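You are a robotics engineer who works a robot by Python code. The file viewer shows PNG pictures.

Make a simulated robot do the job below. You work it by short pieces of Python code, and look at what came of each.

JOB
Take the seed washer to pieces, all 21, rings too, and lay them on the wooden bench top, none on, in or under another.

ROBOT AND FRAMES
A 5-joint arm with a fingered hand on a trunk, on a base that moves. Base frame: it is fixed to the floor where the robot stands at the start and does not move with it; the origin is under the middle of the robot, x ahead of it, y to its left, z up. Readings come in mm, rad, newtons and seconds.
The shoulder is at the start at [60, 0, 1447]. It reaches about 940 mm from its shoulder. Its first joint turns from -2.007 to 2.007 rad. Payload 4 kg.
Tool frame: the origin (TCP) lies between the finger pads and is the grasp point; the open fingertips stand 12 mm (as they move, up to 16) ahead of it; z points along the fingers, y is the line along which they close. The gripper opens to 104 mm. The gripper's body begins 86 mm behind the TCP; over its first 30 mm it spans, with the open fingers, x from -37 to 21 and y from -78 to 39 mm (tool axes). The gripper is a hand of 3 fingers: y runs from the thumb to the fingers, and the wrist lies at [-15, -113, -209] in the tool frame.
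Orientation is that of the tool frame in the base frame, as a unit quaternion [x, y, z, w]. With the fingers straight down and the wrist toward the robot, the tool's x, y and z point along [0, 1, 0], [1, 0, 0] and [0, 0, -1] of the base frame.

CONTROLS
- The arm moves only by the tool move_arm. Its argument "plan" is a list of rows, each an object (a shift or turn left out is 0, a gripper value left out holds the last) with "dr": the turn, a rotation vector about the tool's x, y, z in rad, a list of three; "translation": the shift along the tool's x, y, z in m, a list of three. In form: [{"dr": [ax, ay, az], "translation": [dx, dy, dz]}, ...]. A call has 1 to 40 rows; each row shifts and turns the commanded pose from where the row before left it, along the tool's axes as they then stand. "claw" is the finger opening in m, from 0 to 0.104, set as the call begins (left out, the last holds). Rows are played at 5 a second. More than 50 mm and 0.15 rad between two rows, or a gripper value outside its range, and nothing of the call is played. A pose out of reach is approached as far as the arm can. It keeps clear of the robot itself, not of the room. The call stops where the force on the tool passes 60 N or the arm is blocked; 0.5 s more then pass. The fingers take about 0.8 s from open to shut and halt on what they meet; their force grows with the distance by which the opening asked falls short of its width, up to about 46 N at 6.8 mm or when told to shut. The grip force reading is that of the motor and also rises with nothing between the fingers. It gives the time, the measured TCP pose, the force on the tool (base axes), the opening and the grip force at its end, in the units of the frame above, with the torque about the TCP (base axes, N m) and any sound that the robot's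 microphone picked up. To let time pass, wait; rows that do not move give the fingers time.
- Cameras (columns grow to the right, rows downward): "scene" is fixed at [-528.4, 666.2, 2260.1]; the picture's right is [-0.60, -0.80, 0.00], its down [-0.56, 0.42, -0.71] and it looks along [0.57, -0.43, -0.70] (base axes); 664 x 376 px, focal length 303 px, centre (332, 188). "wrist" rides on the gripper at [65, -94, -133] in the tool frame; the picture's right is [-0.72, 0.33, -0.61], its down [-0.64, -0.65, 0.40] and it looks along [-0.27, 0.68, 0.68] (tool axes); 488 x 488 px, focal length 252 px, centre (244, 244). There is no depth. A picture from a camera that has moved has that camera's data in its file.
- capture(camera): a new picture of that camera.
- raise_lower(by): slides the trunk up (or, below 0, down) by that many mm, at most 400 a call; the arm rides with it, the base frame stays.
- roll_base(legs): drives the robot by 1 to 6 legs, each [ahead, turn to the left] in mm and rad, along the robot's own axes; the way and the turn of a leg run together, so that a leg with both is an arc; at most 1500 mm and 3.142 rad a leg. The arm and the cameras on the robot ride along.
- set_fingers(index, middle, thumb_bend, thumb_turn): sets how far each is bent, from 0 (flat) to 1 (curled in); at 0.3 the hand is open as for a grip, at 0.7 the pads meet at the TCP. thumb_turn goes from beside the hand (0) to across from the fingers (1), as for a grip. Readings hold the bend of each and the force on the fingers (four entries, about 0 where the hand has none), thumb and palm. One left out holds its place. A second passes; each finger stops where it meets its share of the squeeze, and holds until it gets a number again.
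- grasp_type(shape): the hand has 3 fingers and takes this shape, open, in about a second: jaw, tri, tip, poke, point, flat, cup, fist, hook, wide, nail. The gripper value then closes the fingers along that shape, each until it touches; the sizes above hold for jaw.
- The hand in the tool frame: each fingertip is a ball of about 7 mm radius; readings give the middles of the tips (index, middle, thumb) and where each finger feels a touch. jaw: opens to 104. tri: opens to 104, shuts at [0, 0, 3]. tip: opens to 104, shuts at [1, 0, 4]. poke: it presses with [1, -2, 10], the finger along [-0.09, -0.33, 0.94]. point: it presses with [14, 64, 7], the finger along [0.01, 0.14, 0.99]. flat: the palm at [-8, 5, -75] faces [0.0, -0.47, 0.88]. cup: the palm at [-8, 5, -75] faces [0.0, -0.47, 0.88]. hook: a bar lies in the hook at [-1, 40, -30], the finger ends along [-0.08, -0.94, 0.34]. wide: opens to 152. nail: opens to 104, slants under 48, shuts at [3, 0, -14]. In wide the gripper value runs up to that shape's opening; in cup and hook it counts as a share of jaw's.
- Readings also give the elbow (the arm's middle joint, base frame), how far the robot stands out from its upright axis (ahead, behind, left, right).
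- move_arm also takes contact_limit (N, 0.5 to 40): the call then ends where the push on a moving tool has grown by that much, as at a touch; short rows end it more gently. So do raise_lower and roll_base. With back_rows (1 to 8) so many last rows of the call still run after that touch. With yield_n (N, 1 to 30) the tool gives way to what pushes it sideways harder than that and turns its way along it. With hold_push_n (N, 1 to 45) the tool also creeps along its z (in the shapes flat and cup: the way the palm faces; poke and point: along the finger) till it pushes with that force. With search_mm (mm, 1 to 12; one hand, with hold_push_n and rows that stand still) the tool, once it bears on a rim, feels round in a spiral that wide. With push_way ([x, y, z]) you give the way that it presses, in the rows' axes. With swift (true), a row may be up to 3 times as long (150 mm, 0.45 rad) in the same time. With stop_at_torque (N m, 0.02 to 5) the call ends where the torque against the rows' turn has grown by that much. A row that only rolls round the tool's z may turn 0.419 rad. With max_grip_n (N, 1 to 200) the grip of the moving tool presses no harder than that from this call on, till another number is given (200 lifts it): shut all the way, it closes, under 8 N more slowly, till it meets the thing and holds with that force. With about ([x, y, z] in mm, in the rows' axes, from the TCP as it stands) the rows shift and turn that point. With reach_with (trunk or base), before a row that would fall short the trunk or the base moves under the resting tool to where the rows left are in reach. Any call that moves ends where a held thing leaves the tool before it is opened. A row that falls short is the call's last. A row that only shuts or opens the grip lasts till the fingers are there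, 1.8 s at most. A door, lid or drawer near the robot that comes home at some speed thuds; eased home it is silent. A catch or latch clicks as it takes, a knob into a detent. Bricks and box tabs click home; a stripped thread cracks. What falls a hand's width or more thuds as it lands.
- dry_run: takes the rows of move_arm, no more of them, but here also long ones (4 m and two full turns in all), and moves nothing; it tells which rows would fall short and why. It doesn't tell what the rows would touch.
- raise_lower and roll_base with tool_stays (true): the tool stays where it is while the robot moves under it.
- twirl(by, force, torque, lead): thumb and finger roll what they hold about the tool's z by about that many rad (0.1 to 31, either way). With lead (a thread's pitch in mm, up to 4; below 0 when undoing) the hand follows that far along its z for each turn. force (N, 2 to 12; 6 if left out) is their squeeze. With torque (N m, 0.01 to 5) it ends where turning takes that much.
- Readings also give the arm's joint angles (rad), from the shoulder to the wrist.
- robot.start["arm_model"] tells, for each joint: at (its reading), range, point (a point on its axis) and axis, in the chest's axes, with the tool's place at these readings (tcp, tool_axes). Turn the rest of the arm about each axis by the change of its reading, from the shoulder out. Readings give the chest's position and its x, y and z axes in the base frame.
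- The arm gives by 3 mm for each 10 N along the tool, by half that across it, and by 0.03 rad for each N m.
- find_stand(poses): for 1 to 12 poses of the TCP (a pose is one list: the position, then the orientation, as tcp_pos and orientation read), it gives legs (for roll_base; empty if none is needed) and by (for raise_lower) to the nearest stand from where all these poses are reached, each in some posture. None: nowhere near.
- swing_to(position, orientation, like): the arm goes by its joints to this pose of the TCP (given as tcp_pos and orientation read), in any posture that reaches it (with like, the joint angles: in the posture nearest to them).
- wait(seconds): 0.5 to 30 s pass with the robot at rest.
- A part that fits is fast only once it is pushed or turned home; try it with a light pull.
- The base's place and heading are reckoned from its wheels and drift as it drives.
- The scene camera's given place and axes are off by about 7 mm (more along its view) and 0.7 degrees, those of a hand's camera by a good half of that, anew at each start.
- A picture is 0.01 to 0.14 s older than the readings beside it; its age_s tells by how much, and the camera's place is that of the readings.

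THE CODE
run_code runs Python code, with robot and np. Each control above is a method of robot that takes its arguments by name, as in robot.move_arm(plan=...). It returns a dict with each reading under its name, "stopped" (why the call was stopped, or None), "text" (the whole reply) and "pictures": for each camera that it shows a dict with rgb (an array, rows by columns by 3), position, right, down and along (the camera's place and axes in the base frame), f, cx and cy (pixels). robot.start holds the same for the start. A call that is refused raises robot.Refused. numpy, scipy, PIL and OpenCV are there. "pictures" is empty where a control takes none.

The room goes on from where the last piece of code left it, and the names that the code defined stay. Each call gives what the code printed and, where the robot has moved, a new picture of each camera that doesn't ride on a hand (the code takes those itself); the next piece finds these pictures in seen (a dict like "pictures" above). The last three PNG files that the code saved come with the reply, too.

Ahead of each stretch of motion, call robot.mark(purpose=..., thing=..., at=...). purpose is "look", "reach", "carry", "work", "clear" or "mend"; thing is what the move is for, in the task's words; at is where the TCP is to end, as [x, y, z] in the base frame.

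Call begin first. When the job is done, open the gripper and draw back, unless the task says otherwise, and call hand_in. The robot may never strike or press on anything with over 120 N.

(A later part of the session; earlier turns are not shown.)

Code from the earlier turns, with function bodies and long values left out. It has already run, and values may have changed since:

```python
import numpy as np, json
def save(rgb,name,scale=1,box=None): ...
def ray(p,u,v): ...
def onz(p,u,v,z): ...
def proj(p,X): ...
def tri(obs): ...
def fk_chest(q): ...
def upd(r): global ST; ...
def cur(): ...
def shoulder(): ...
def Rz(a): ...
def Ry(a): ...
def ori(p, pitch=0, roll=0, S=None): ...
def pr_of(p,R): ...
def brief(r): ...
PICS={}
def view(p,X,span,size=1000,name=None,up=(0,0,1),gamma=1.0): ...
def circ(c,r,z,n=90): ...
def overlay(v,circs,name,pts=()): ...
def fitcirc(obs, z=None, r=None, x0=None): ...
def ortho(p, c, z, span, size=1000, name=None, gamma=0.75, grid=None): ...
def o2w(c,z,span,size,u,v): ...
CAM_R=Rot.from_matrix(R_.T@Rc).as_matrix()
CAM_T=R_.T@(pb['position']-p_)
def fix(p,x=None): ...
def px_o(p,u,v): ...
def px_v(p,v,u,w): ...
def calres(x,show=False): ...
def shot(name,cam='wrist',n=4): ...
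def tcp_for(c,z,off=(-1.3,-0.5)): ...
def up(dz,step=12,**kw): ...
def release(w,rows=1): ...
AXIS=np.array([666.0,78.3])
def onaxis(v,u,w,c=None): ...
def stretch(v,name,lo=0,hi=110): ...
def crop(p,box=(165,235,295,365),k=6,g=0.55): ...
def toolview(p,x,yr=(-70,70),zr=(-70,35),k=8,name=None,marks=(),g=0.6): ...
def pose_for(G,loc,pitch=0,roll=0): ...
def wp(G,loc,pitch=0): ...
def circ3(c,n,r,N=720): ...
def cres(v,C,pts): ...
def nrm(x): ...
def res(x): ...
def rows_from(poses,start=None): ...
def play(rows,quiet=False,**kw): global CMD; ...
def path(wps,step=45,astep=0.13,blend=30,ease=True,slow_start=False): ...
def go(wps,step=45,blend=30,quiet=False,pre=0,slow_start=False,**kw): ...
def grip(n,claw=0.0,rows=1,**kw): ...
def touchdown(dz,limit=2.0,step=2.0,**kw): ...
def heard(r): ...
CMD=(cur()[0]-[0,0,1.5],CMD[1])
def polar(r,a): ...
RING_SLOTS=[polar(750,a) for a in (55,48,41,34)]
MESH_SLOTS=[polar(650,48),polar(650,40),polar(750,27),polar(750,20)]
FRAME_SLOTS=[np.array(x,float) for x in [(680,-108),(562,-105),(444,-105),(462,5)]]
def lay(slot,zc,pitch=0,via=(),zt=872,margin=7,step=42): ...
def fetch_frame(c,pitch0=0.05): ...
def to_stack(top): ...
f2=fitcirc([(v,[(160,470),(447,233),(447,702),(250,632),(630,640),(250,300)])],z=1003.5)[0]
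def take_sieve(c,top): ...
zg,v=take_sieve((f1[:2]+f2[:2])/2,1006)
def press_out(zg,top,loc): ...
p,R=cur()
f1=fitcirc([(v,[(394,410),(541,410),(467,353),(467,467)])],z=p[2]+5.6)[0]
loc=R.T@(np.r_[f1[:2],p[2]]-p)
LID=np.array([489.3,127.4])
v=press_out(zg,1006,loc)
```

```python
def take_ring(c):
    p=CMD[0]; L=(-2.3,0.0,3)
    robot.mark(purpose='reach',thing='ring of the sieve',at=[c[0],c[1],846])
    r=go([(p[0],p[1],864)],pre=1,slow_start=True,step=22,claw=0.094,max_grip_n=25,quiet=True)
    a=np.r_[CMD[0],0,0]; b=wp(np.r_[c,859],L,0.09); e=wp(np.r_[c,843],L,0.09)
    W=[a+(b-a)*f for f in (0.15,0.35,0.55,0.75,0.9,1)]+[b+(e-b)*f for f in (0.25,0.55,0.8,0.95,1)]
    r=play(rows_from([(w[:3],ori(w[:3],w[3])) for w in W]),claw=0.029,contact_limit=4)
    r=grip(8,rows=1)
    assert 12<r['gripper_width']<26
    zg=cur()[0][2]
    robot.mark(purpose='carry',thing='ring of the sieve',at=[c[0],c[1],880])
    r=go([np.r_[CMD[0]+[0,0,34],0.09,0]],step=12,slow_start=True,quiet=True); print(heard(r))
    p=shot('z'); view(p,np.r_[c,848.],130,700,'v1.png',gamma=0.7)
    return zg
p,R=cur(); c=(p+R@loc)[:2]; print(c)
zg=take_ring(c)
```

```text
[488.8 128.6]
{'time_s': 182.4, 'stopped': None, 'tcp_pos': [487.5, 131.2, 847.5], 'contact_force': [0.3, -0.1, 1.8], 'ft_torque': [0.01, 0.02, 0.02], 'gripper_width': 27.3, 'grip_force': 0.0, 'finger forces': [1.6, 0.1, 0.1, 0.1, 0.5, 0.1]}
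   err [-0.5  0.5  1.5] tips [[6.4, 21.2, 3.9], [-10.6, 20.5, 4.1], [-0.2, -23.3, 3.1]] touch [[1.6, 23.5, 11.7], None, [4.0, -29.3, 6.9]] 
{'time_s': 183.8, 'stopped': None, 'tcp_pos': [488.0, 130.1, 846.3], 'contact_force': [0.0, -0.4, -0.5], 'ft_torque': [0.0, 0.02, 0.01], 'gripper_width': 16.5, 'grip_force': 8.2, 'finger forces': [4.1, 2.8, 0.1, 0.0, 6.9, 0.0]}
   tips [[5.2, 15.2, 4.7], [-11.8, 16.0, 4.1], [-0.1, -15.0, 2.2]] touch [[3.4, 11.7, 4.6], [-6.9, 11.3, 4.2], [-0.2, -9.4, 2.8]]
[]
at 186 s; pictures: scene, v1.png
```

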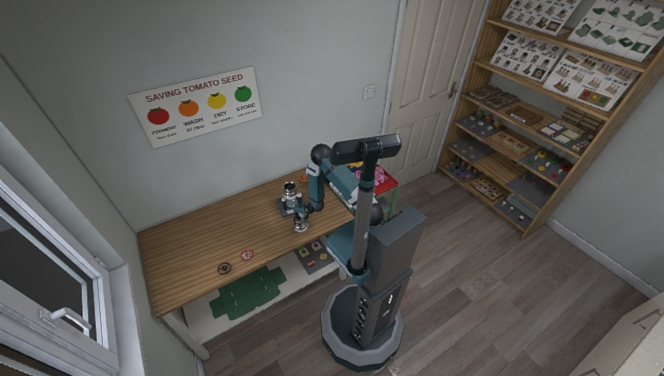

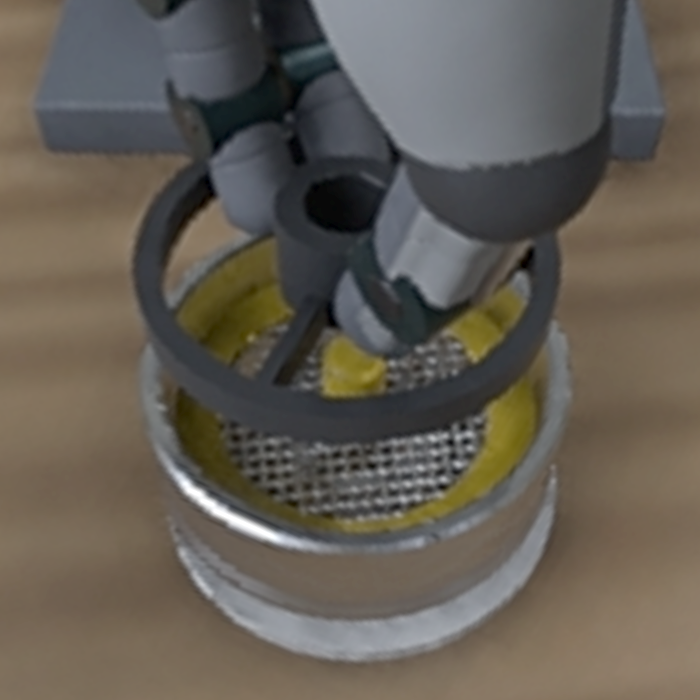

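```python
def take_mesh(c):
    robot.mark(purpose='reach',thing='mesh of the sieve',at=[c[0],c[1],843])
    p=CMD[0]; L=(-2.3,-1.0,3)
    r=go([np.r_[p[:2],868,0.09,0],wp(np.r_[c,878],L,0.06),wp(np.r_[c,856],L,0.06)],pre=2,slow_start=True,claw=0.025,max_grip_n=25,blend=35,quiet=True)
    r=go([wp(np.r_[c,841],L,0.06)],step=8,contact_limit=4)
    r=grip(6,rows=1)
    zg=cur()[0][2]
    robot.mark(purpose='carry',thing='mesh of the sieve',at=[c[0],c[1],878])
    r=go([np.r_[CMD[0]+[0,0,35],0.06,0]],step=12,slow_start=True,quiet=True); print(heard(r))
    p=shot('z'); view(p,np.r_[c,848.],130,700,'v1.png',gamma=0.7)
    return zg
def lay_ring(i,zg):
    robot.mark(purpose='carry',thing='ring of the sieve',at=[*RING_SLOTS[i],815])
    r=lay(RING_SLOTS[i],zg-31,0.09)
    p=shot('z'); view(p,np.r_[RING_SLOTS[i],808.],220,700,'v2.png',gamma=0.7); return r
r=lay_ring(1,zg)
assert r['stopped'] and r['tcp_pos'][2]<822
zg=take_mesh(c)
```

```text
{'time_s': 190.6, 'stopped': "stopped in row 6: the force on the tool changed by as much as was asked; the commanded pose now lies on the row's line, as far along as the tool got", 'tcp_pos': [562.0, 558.1, 815.2], 'contact_force': [0.0, 0.9, 1.5], 'ft_torque': [-0.04, 0.06, 0.02], 'gripper_width': 16.5, 'grip_force': 8.0, 'finger forces': [5.2, 4.4, 0.1, 0.0, 7.7, 0.0]}
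   err [-0.3  0.5 12. ] tips [[5.9, 14.7, 3.5], [-10.9, 15.8, 2.6], [-0.9, -15.0, 3.1]] touch [[3.1, 11.1, 2.7], [-8.1, 11.8, 2.7], [0.4, -9.7, 3.5]] 
{'time_s': 196.3, 'stopped': None, 'tcp_pos': [489.0, 129.9, 845.0], 'contact_force': [0.1, -0.3, 0.4], 'ft_torque': [0.01, 0.0, -0.02], 'gripper_width': 23.6, 'grip_force': 0.1, 'finger forces': [0.0, 0.0, 0.1, 0.0, 0.0, 0.0]}
   err [-0.  -1.1  0.9] tips [[6.2, 19.2, 3.8], [-10.6, 18.6, 4.2], [0.3, -20.0, 2.5]] touch None 
{'time_s': 197.6, 'stopped': None, 'tcp_pos': [489.1, 130.0, 844.9], 'contact_force': [-1.1, 0.5, 0.5], 'ft_torque': [-0.02, 0.04, 0.0], 'gripper_width': 2.1, 'grip_force': 4.3, 'finger forces': [3.2, 1.3, 0.0, 0.0, 3.9, 0.0]}
   tips [[6.4, 8.0, 4.6], [-10.8, 9.1, 4.0], [0.2, -10.0, 2.7]] touch [[1.4, 5.2, 4.3], [-7.7, 4.6, 3.7], [-0.8, -4.1, 4.1]]
[]
at 200 s; pictures: scene, v2.png, v1.png
```

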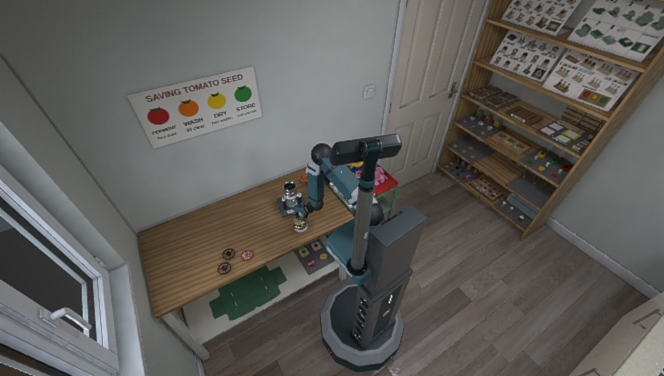

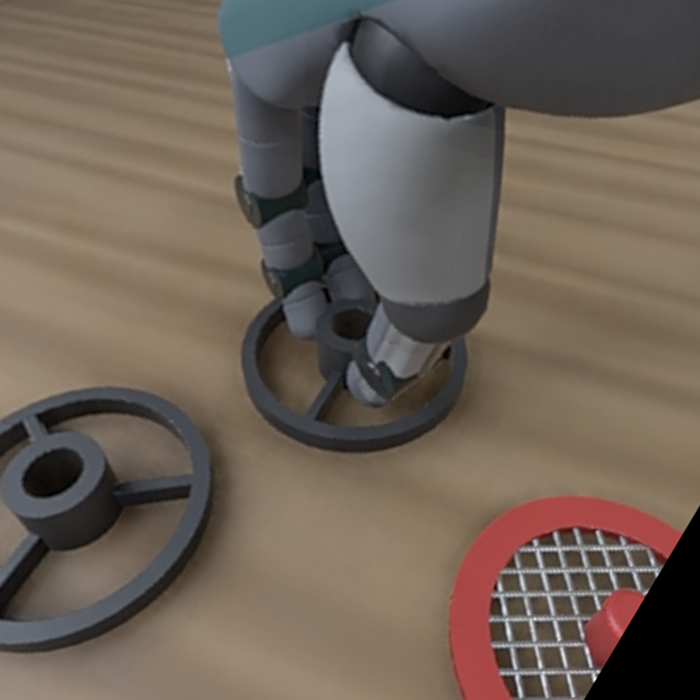

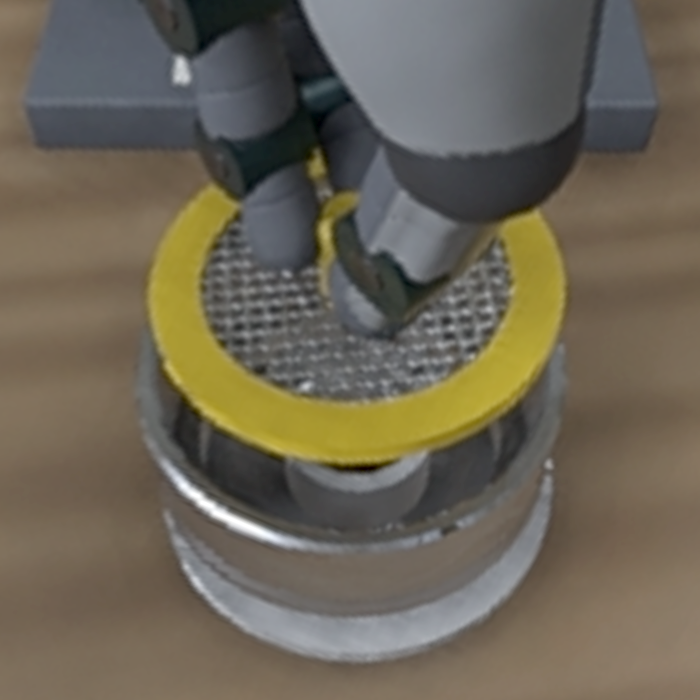

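```python
def lay_mesh(i,zg):
    robot.mark(purpose='carry',thing='mesh of the sieve',at=[*MESH_SLOTS[i],zg-24])
    r=lay(MESH_SLOTS[i],zg-24,0.06)
    p=shot('z'); view(p,np.r_[MESH_SLOTS[i],808.],220,700,'v2.png',gamma=0.7); return r
def move_frame(i,c,via=(520,-40)):
    t=tcp_for(c,833.5,off=(-1.8,0))
    robot.mark(purpose='reach',thing='empty sieve frame',at=t.tolist())
    p=CMD[0]
    r=go([np.r_[p[:2],868,0.06,0],(t[0],t[1],878),(t[0],t[1],862)],pre=1,slow_start=True,claw=0.104,max_grip_n=25,blend=35,quiet=True)
    assert r['fingertips'][2][1]<-55 and not r['stopped']
    r=go([t],step=16,quiet=True)
    r=grip(12,rows=1); z0=cur()[0][2]
    assert 70<r['gripper_width']<95
    S=FRAME_SLOTS[i]
    robot.mark(purpose='carry',thing='empty sieve frame',at=[*S,z0-8.5])
    p=CMD[0]
    W=[(p[0],p[1],882)]+([(*via,882)] if via is not None else [])+[(*S,878),(*S,z0-8.5+7)]
    r=go(W,slow_start=True,blend=25,step=38,quiet=True)
    r=touchdown(18)
    p=shot('z'); view(p,np.r_[S,820.],220,700,'v1.png',gamma=0.7); return r
r=lay_mesh(1,zg)
assert r['stopped'] and r['tcp_pos'][2]<826
r=move_frame(1,c,via=None)
```

```text
{'time_s': 203.9, 'stopped': "stopped in row 7: the force on the tool changed by as much as was asked; the commanded pose now lies on the row's line, as far along as the tool got", 'tcp_pos': [557.9, 417.1, 817.8], 'contact_force': [0.5, 0.6, 0.3], 'ft_torque': [-0.02, -0.01, -0.01], 'gripper_width': 3.1, 'grip_force': 6.5, 'finger forces': [4.2, 3.5, 0.1, 0.0, 5.6, 0.0]}
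   err [-0.  -0.   9.4] tips [[7.9, 6.8, 3.8], [-10.8, 9.1, 4.0], [0.0, -9.0, 2.7]] touch [[2.4, 4.3, 4.1], [-7.9, 5.1, 2.6], [-1.2, -4.3, 2.9]] 
{'time_s': 214.8, 'stopped': None, 'tcp_pos': [487.7, 130.7, 834.1], 'contact_force': [-0.7, 0.0, -0.2], 'ft_torque': [0.0, 0.02, 0.01], 'gripper_width': 76.8, 'grip_force': 11.0, 'finger forces': [6.4, 3.9, 0.0, 0.0, 10.3, 0.1]}
   tips [[5.8, 47.2, 3.7], [-10.6, 48.0, 4.3], [-0.2, -43.1, 3.1]] touch [[4.8, 43.4, 4.8], [-11.0, 43.5, 3.5], [-0.8, -38.7, 2.7]]
{'time_s': 219.4, 'stopped': "stopped in row 7: the force on the tool changed by as much as was asked; the commanded pose now lies on the row's line, as far along as the tool got", 'tcp_pos': [562.8, -105.4, 823.4], 'contact_force': [0.0, -0.2, 0.4], 'ft_torque': [-0.01, 0.02, -0.02], 'gripper_width': 77.3, 'grip_force': 11.6, 'finger forces': [6.9, 4.1, 0.0, 0.1, 10.4, 0.1]}
   err [ 0.6 -0.3  8.4] tips [[4.9, 46.4, 4.8], [-10.6, 48.0, 4.3], [-0.2, -43.1, 3.1]] touch [[4.3, 42.2, 4.1], [-10.7, 43.3, 4.4], [-1.1, -36.9, 3.6]]
at 219 s; pictures: scene, v2.png, v1.png
```

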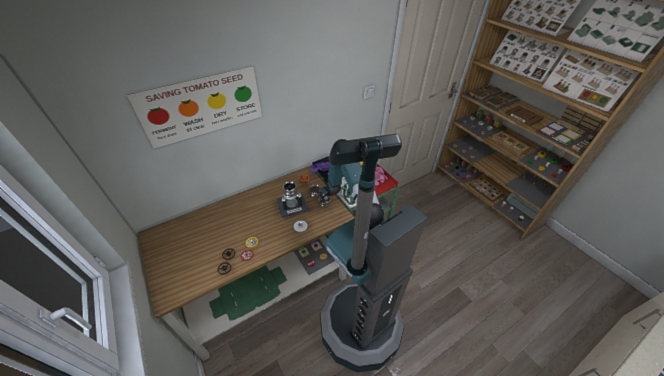

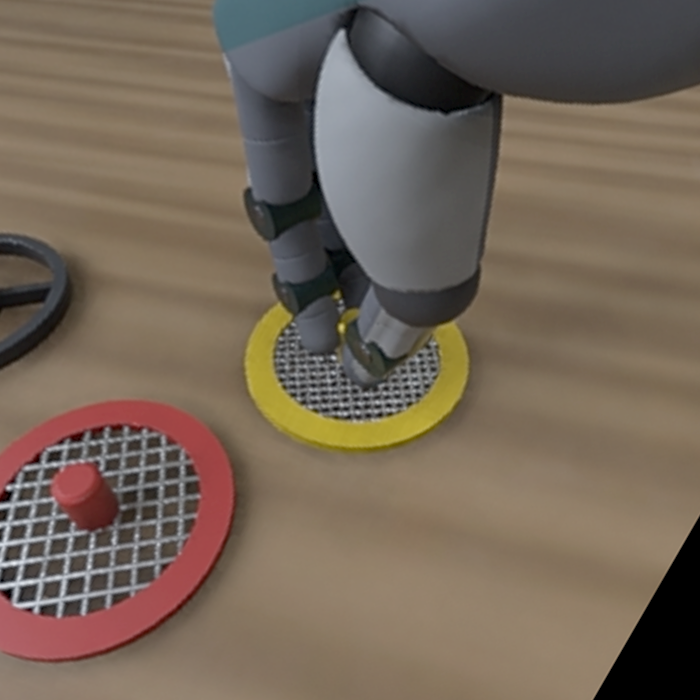

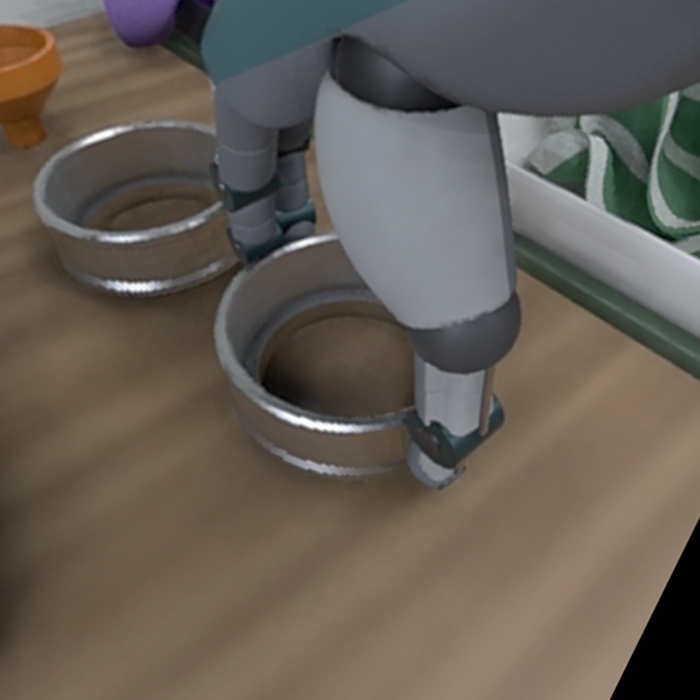

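```python
def to_stack(top,claw=0.1):
    p=CMD[0]; t=tcp_for(AXIS,top+26,off=(-1.3,0))
    robot.mark(purpose='reach',thing='next sieve on the stack',at=[t[0],t[1],top-9])
    mid=p[:2]+(t[:2]-p[:2])*0.2
    r=go([(p[0],p[1],885),(mid[0],mid[1],top+42),(t[0],t[1],top+44),t],pre=2,slow_start=True,claw=claw,max_grip_n=25,blend=40)
    p=shot('z'); return view(p,np.r_[AXIS,top-5.],130,900,'v1.png',gamma=0.7)
v=to_stack(978)
```

```text
{'time_s': 223.4, 'stopped': None, 'tcp_pos': [666.7, 78.1, 1005.3], 'contact_force': [0.1, 0.5, -0.2], 'ft_torque': [-0.03, -0.01, -0.03], 'gripper_width': 98.2, 'grip_force': 0.0, 'finger forces': [0.0, 0.0, 0.0, 0.0, 0.1, 0.0]}
   err [ 0.8 -1.5  1.3] tips [[6.4, 55.2, 4.2], [-11.3, 56.9, 4.2], [-0.1, -58.6, 1.9]] touch None
at 223 s; pictures: scene, v1.png
```

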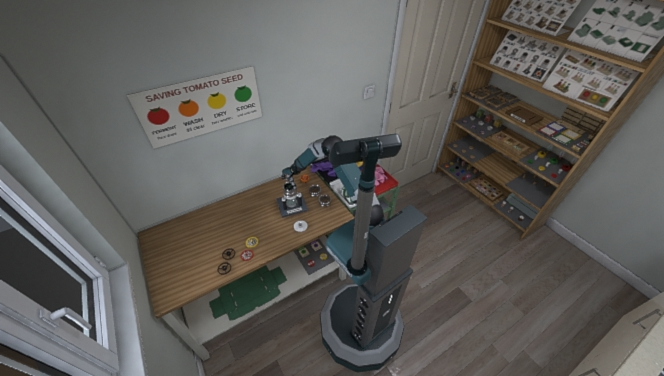

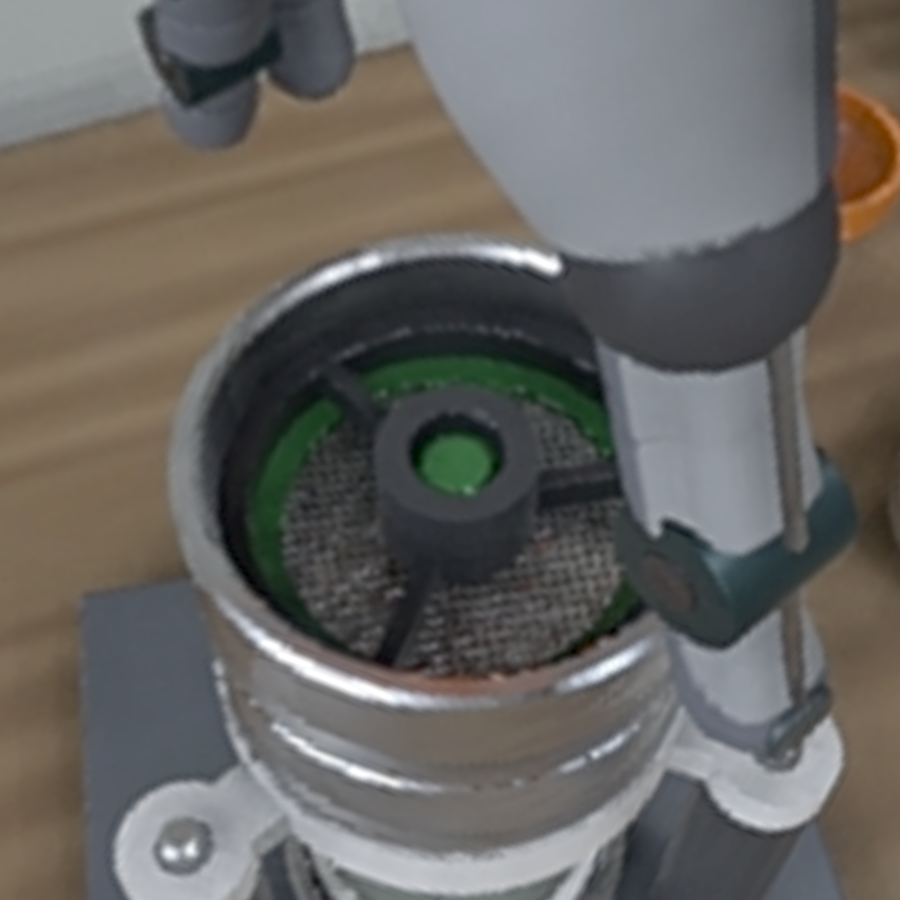

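```python
f1=fitcirc([(v,[(373,454),(540,454),(456,387),(456,521)])],z=974)[0]; f2=fitcirc([(v,[(168,475),(452,232),(452,711),(255,640),(635,648),(255,300)])],z=975.5)[0]; print(f1,f2)
zg,v=take_sieve((f1[:2]+f2[:2])/2,978)
```

```text
[664.7  77.9  11.9 974. ] [665.4  78.1  40.8 975.5]
{'time_s': 224.8, 'stopped': None, 'tcp_pos': [663.6, 79.3, 968.0], 'contact_force': [-0.5, -0.9, -0.2], 'ft_torque': [0.01, -0.01, 0.02], 'gripper_width': 98.2, 'grip_force': 0.0, 'finger forces': [0.0, 0.1, 0.0, 0.1, 0.0, 0.0]}
{'time_s': 226.5, 'stopped': None, 'tcp_pos': [664.5, 79.9, 969.2], 'contact_force': [-0.2, 0.2, -0.4], 'ft_torque': [0.01, 0.05, -0.01], 'gripper_width': 81.8, 'grip_force': 21.8, 'finger forces': [12.7, 7.2, 0.0, 0.0, 19.2, 0.1]}
   tips [[5.8, 47.4, 6.3], [-11.3, 45.8, 4.9], [0.2, -42.8, 4.3]] touch [[5.8, 42.2, -7.8], [-11.5, 40.9, 3.9], [-1.3, -38.9, 4.2]]
{'time_s': 228.4, 'stopped': None, 'tcp_pos': [664.6, 80.4, 997.0], 'contact_force': [0.3, 0.1, -0.2], 'ft_torque': [0.03, 0.04, 0.02], 'gripper_width': 81.8, 'grip_force': 21.9, 'finger forces': [12.5, 7.6, 0.1, 0.0, 19.2, 0.1]}
   err [0.2 1.1 0.4] tips [[5.8, 47.4, 6.3], [-11.3, 45.8, 3.9], [0.2, -42.8, 4.3]] touch [[5.6, 41.4, -8.3], [-10.5, 40.7, 4.5], [-1.2, -38.9, 3.7]] 
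[]
at 228 s; pictures: scene, v1.png
```

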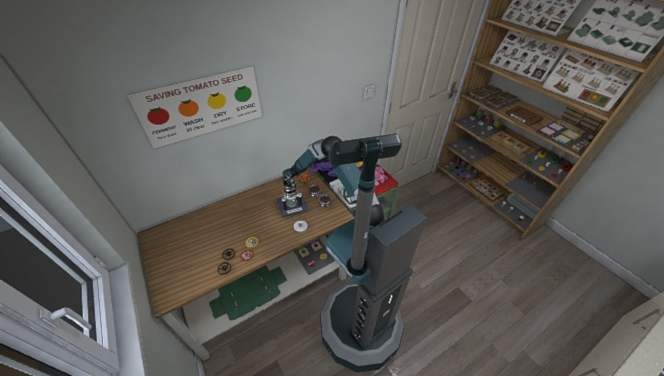

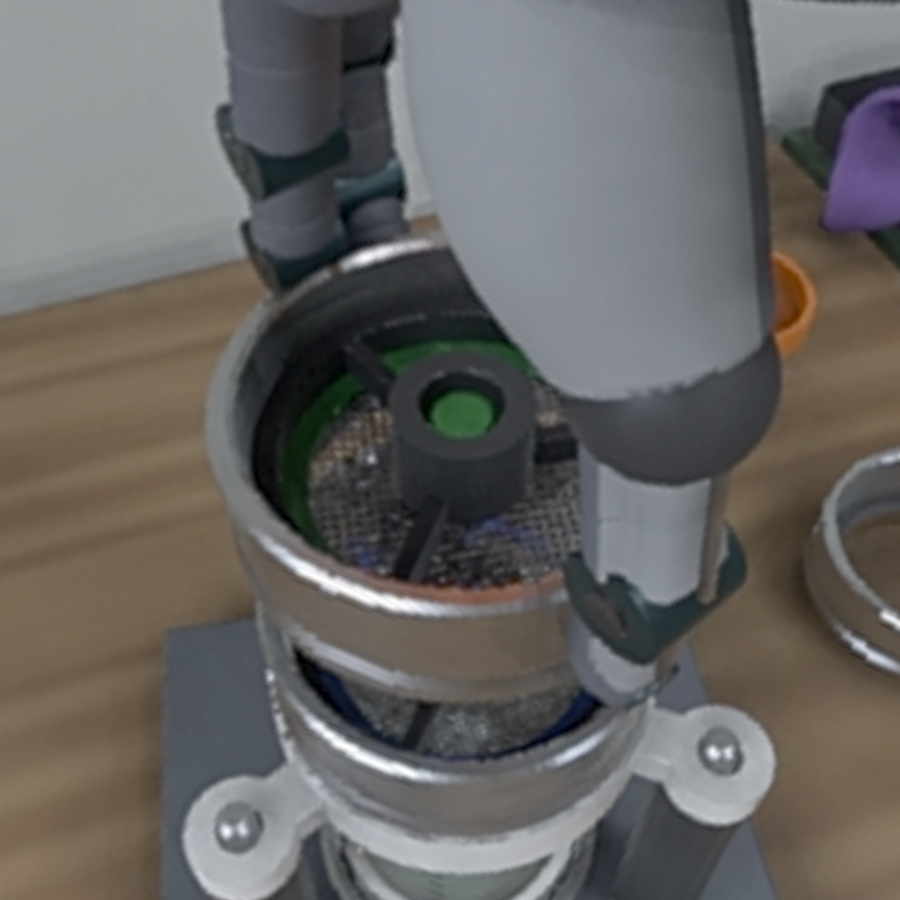

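```python
p,R=cur()
f1=fitcirc([(v,[(390,404),(536,404),(463,349),(463,461)])],z=p[2]+(974-zg))[0]; loc=R.T@(np.r_[f1[:2],p[2]]-p); print(f1,loc)
v=press_out(zg,978,loc)
```

```text
[ 665.2   77.8   11.9 1001.8] [-2.7  0.4 -0. ]
{'time_s': 230.8, 'stopped': None, 'tcp_pos': [488.4, 130.1, 847.1], 'contact_force': [0.2, -0.2, -0.5], 'ft_torque': [-0.01, -0.01, 0.04], 'gripper_width': 81.1, 'grip_force': 22.1, 'finger forces': [10.6, 8.4, 0.0, 0.0, 18.4, 0.0]}
   err [ 0.1  0.2 -0.6] tips [[6.2, 45.6, 6.1], [-11.3, 45.8, 3.9], [0.2, -42.8, 4.3]] touch [[5.6, 42.4, -3.8], [-10.3, 41.2, 4.7], [-1.0, -38.1, 3.5]] 
{'time_s': 233.3, 'stopped': None, 'tcp_pos': [486.7, 130.5, 835.2], 'contact_force': [-0.9, -0.1, 7.7], 'ft_torque': [-0.01, 0.01, 0.06], 'gripper_width': 77.7, 'grip_force': 22.0, 'finger forces': [11.5, 9.0, 0.0, 0.0, 18.7, 0.0]}
   err [-1.6  0.5  3.3] tips [[4.9, 46.2, 5.0], [-11.3, 45.8, 3.9], [1.2, -42.5, 2.6]] touch [[6.6, 42.5, -7.9], [-9.4, 42.2, 3.7], [-0.5, -38.0, 2.3]] 
['heard: pop']
at 233 s; pictures: scene, v1.png
```

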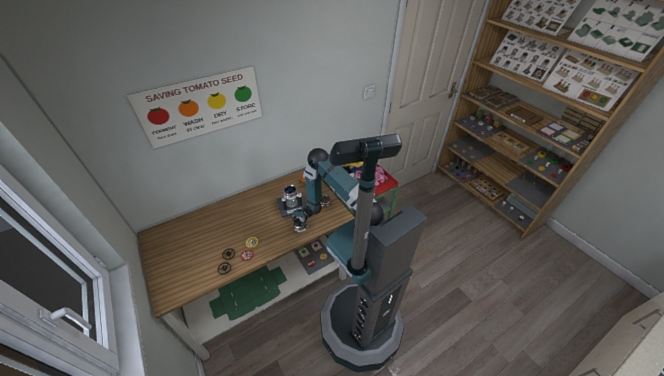

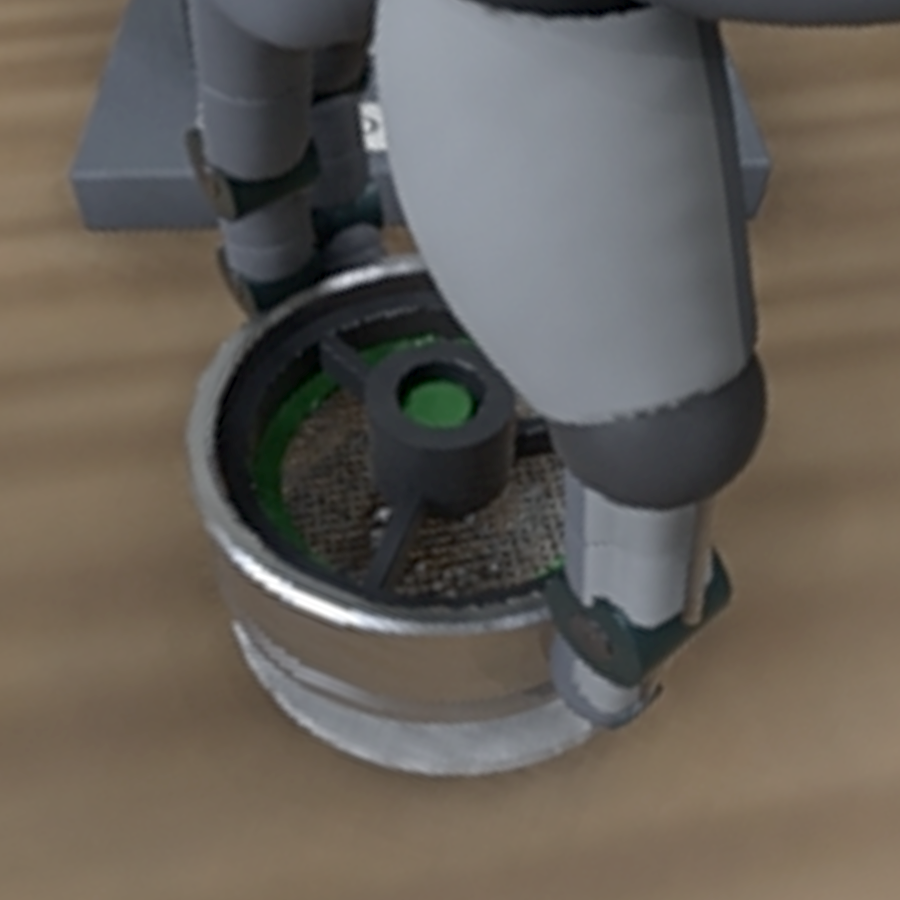

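```python
p,R=cur(); c0=(p+R@loc)[:2]
f1=fitcirc([(v,[(363,395),(515,395),(439,342),(439,449)])],r=11.9,x0=[489,128,12,849])[0]
f2=fitcirc([(v,[(187,430),(440,637),(270,590),(540,622),(240,325),(400,255)])],z=841)[0]; print(c0,f1,f2)
c=(c0+f2[:2])/2
zg=take_ring(c)
```

```text
[487.7 128. ] [490.  129.   11.9 848.4] [491.9 127.4  42.3 841. ]
{'time_s': 239.1, 'stopped': None, 'tcp_pos': [489.0, 128.8, 846.5], 'contact_force': [-0.1, -0.6, 1.4], 'ft_torque': [-0.03, -0.05, 0.02], 'gripper_width': 29.2, 'grip_force': 0.0, 'finger forces': [1.4, 0.0, 0.0, 0.1, 0.3, 0.0]}
   err [ 0.  -1.1  0.5] tips [[5.7, 22.2, 4.3], [-11.2, 22.1, 3.7], [0.0, -22.0, 2.7]] touch [[5.9, 23.0, 11.1], None, [3.0, -31.0, 5.8]] 
{'time_s': 240.3, 'stopped': None, 'tcp_pos': [488.6, 128.8, 846.7], 'contact_force': [-0.9, 0.5, 1.5], 'ft_torque': [0.01, -0.03, 0.0], 'gripper_width': 16.5, 'grip_force': 8.7, 'finger forces': [6.1, 1.3, 0.0, 0.0, 6.1, 0.0]}
   tips [[5.9, 17.5, 3.7], [-10.6, 13.7, 4.1], [0.0, -14.1, 3.5]] touch [[5.4, 14.4, 6.6], [-6.8, 9.8, 3.4], [0.2, -10.0, 4.0]]
[]
at 242 s; pictures: scene, v1.png
```

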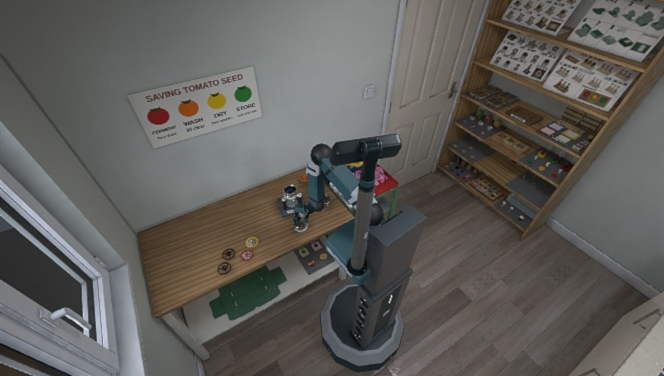

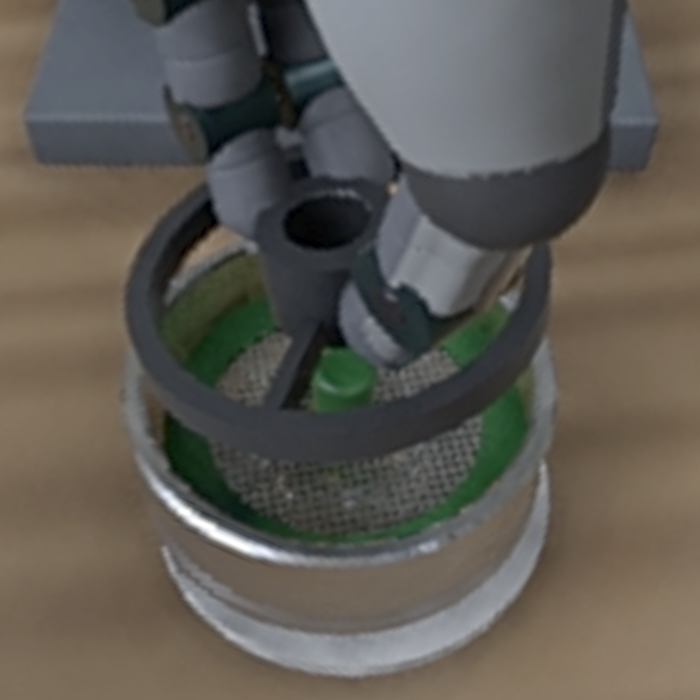

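```python
v=view(PICS['z'],np.r_[c,848.],130,700)
f2=fitcirc([(v,[(121,400),(557,400),(340,568),(200,527),(480,527)])],z=840.5)[0]; print(f2)
c=f2[:2]
r=lay_ring(2,zg)
assert r['stopped'] and r['tcp_pos'][2]<822
zg=take_mesh(c)
```

```text
[490.7 129.5  41.4 840.5]
{'time_s': 246.3, 'stopped': "stopped in row 4: the force on the tool changed by as much as was asked; the commanded pose now lies on the row's line, as far along as the tool got", 'tcp_pos': [625.5, 492.7, 819.1], 'contact_force': [-0.3, 0.1, 1.7], 'ft_torque': [0.02, -0.03, -0.03], 'gripper_width': 16.7, 'grip_force': 8.3, 'finger forces': [8.2, 1.7, 0.1, 0.0, 7.6, 0.1]}
   err [-0.2  0.8 15.2] tips [[6.1, 16.2, 3.7], [-11.1, 12.6, 2.9], [0.0, -14.1, 3.5]] touch [[5.0, 13.6, 6.6], [-6.6, 8.9, 3.4], [-0.4, -9.9, 3.4]] 
{'time_s': 251.7, 'stopped': None, 'tcp_pos': [491.3, 129.4, 846.0], 'contact_force': [0.4, 0.1, 0.9], 'ft_torque': [0.0, -0.02, 0.0], 'gripper_width': 24.2, 'grip_force': 0.0, 'finger forces': [0.1, 0.1, 0.1, 0.1, 0.1, 0.0]}
   err [ 0.4 -2.5  1.9] tips [[5.7, 19.6, 4.3], [-10.3, 18.9, 3.5], [-1.1, -19.9, 3.1]] touch None 
{'time_s': 253.5, 'stopped': None, 'tcp_pos': [491.2, 129.4, 846.1], 'contact_force': [0.5, 0.5, 0.2], 'ft_torque': [0.0, -0.04, 0.01], 'gripper_width': 2.3, 'grip_force': 4.7, 'finger forces': [4.7, 1.9, 0.0, 0.0, 4.2, 0.1]}
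   tips [[6.3, 7.2, 4.9], [-11.0, 6.9, 4.2], [-1.1, -10.6, 3.2]] touch [[2.6, 5.3, 4.1], [-7.0, 4.2, 3.4], [-1.2, -4.9, 3.0]]
[]
at 255 s; pictures: scene, v2.png, v1.png
```

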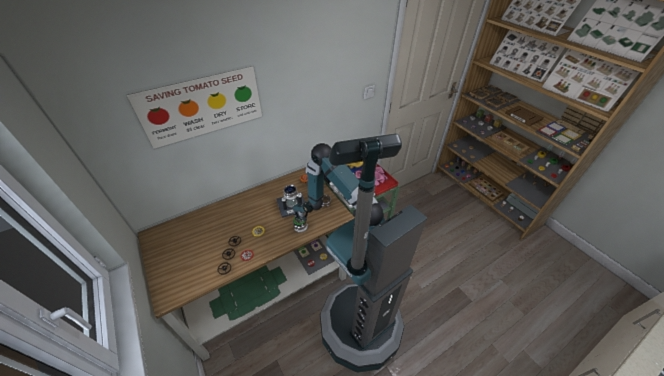

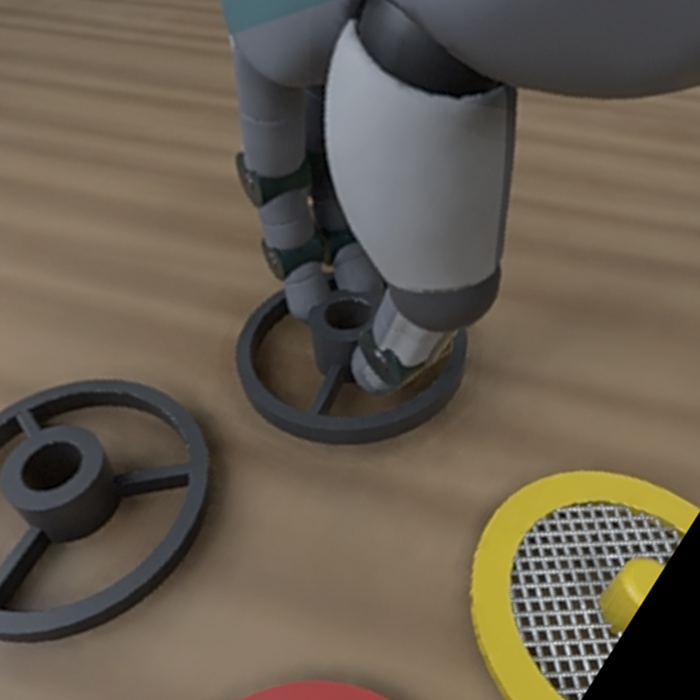

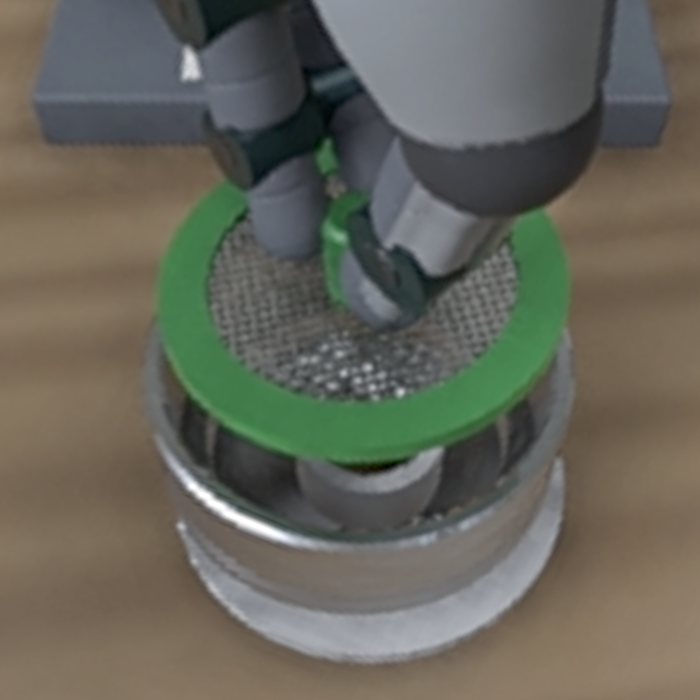

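```python
s=shot('s','scene',n=8); ortho(s,(620,330),803,700,1000,'v1.png',grid=50); save(s['rgb'],'s.png',9,(205,190,325,285))
p=shot('z'); save(p['rgb'],'w.png',2)
```

```text
at 255 s; pictures: v1.png, s.png, w.png
```

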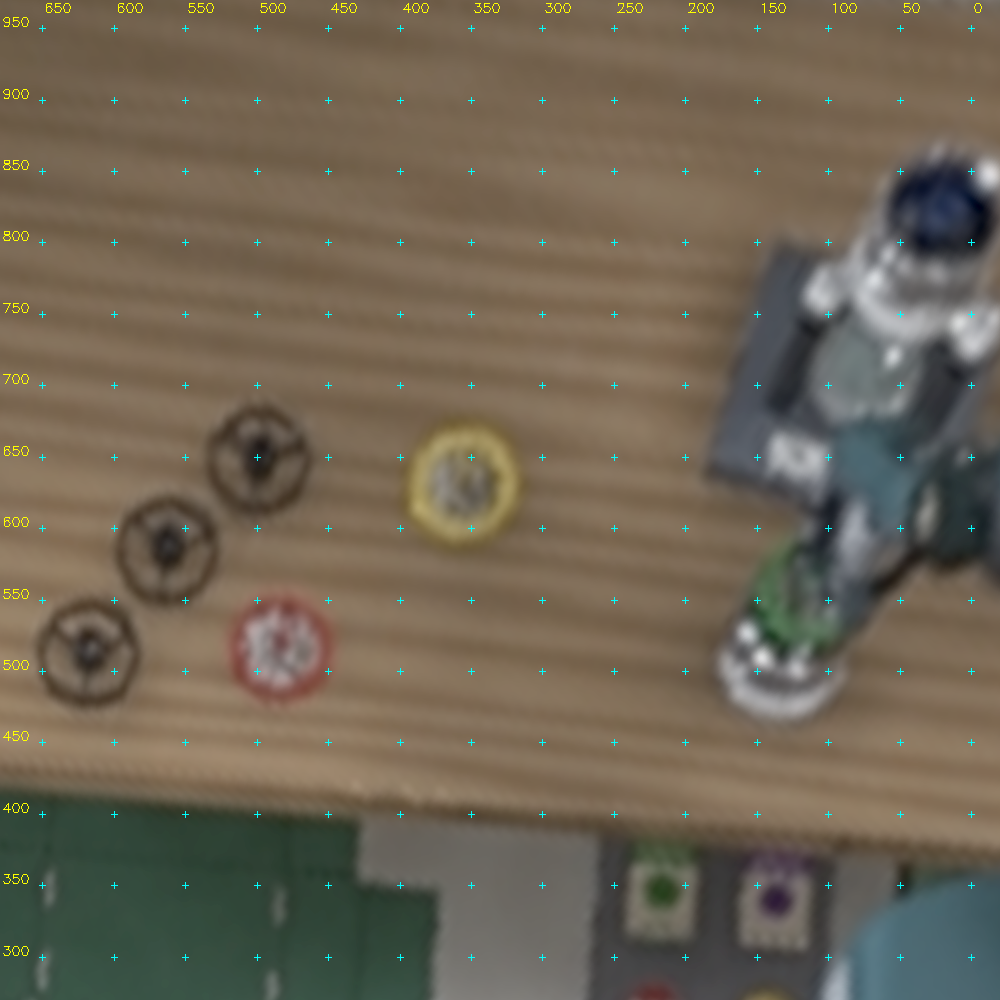

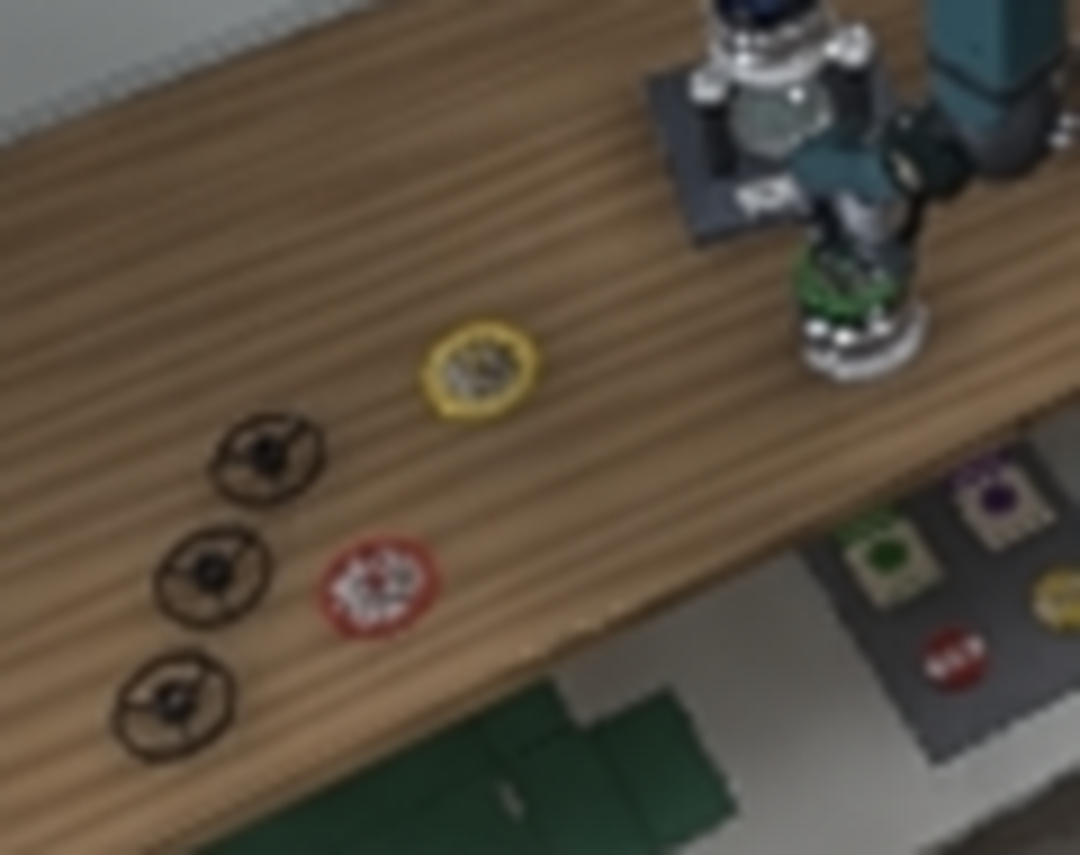

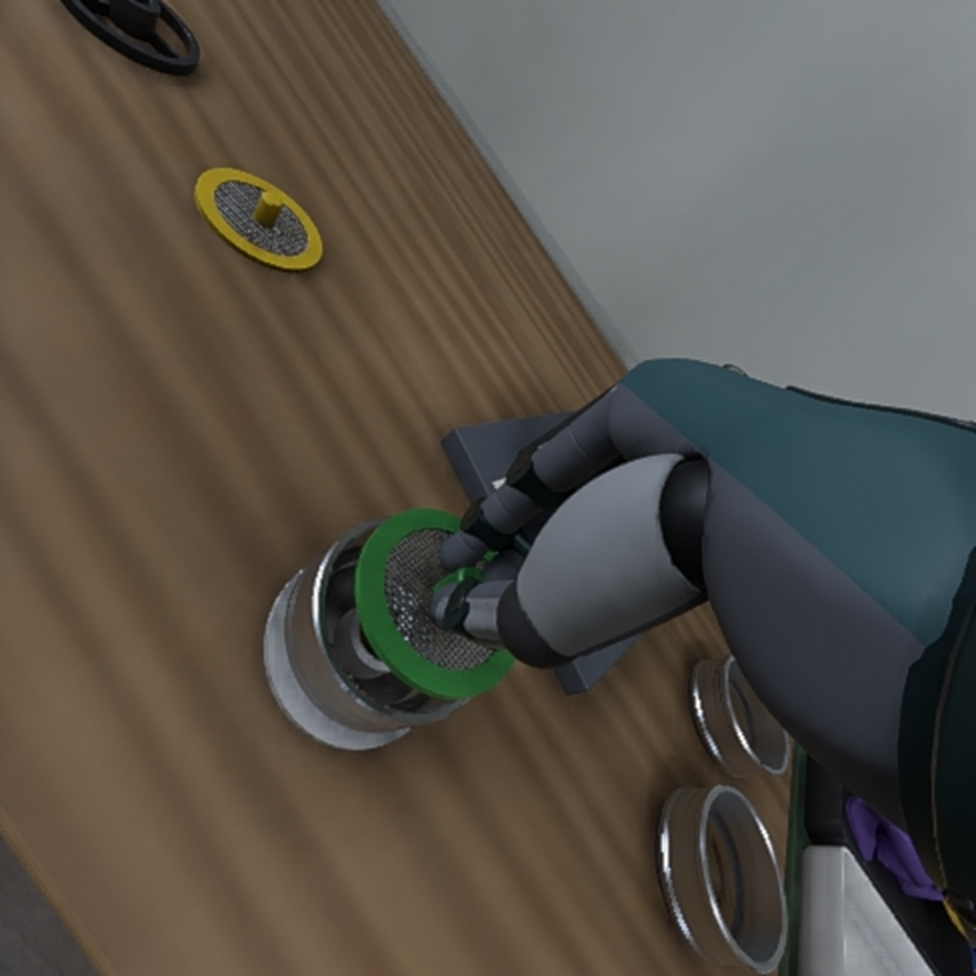

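```python
pz=PICS['z']
print('now',fitcirc([(pz,[(97.5,91),(161,125),(112,84.5),(147,135),(118,120),(141,96)])],z=804))
print('ring3',onz(pz,95,37,803))
# rebuild the camera of the picture at the third ring's touchdown
P=np.array([625.5,492.7,819.1]); Rt=ori(P,0.09); Rc=Rt@CAM_R
raw=dict(position=P+Rt@CAM_T,right=Rc[:,0],down=Rc[:,1],along=Rc[:,2],f=251.5,cx=244.,cy=244.,rgb=pz['rgb'])
vv=view(fix(raw),np.r_[RING_SLOTS[2],808.],220,700)
print('then',fitcirc([(vv,[(471,590),(590,470),(510,495),(490,680),(680,500)])],z=804), onz(vv,640,578,820))
print('ring2 then',onz(vv,52,467,820))
```

```text
now (array([611.3, 348.2,  35.9, 804. ]), array([-1.4, -0.1,  1.1, -1.2,  2.6,  0.4]))
ring3 [640.5 456.5 803. ]
then (array([559.6, 416. ,  36.6, 804. ]), array([ 0.8, -0.5, -0.2, -0.5,  0.5])) [560.3 418.9 820. ]
ring2 then [564.9 555.1 820. ]
at 255 s; pictures: none, as the robot has not moved
```

```python
def lay(slot,zc,pitch=0,via=(),zt=884,margin=7,step=42):
    w=[np.r_[a,pitch,0] for a in via]+[np.r_[slot,zt,pitch,0],np.r_[slot,zc+margin,pitch,0]]
    r=go(w,blend=35,step=step,quiet=True); print(heard(r))
    if r['stopped']: return r
    return touchdown(margin+12,limit=1.8)
r=lay_mesh(2,zg)
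s=shot('s','scene',n=4); ortho(s,(620,300),803,800,900,'v1.png',grid=100);
```

```text
[]
{'time_s': 259.7, 'stopped': "stopped in row 7: the force on the tool changed by as much as was asked; the commanded pose now lies on the row's line, as far along as the tool got", 'tcp_pos': [727.0, 341.1, 820.1], 'contact_force': [-0.9, 0.0, 1.0], 'ft_torque': [0.02, 0.03, 0.04], 'gripper_width': 2.7, 'grip_force': 6.2, 'finger forces': [6.3, 3.2, 0.0, 0.0, 6.0, 0.1]}
   err [-1.2  0.6 10.1] tips [[5.5, 7.0, 3.9], [-10.8, 6.1, 2.9], [-0.1, -11.4, 2.9]] touch [[2.2, 4.2, 4.6], [-7.5, 4.0, 2.9], [-1.0, -5.3, 3.3]]
at 260 s; pictures: scene, v2.png, v1.png
```

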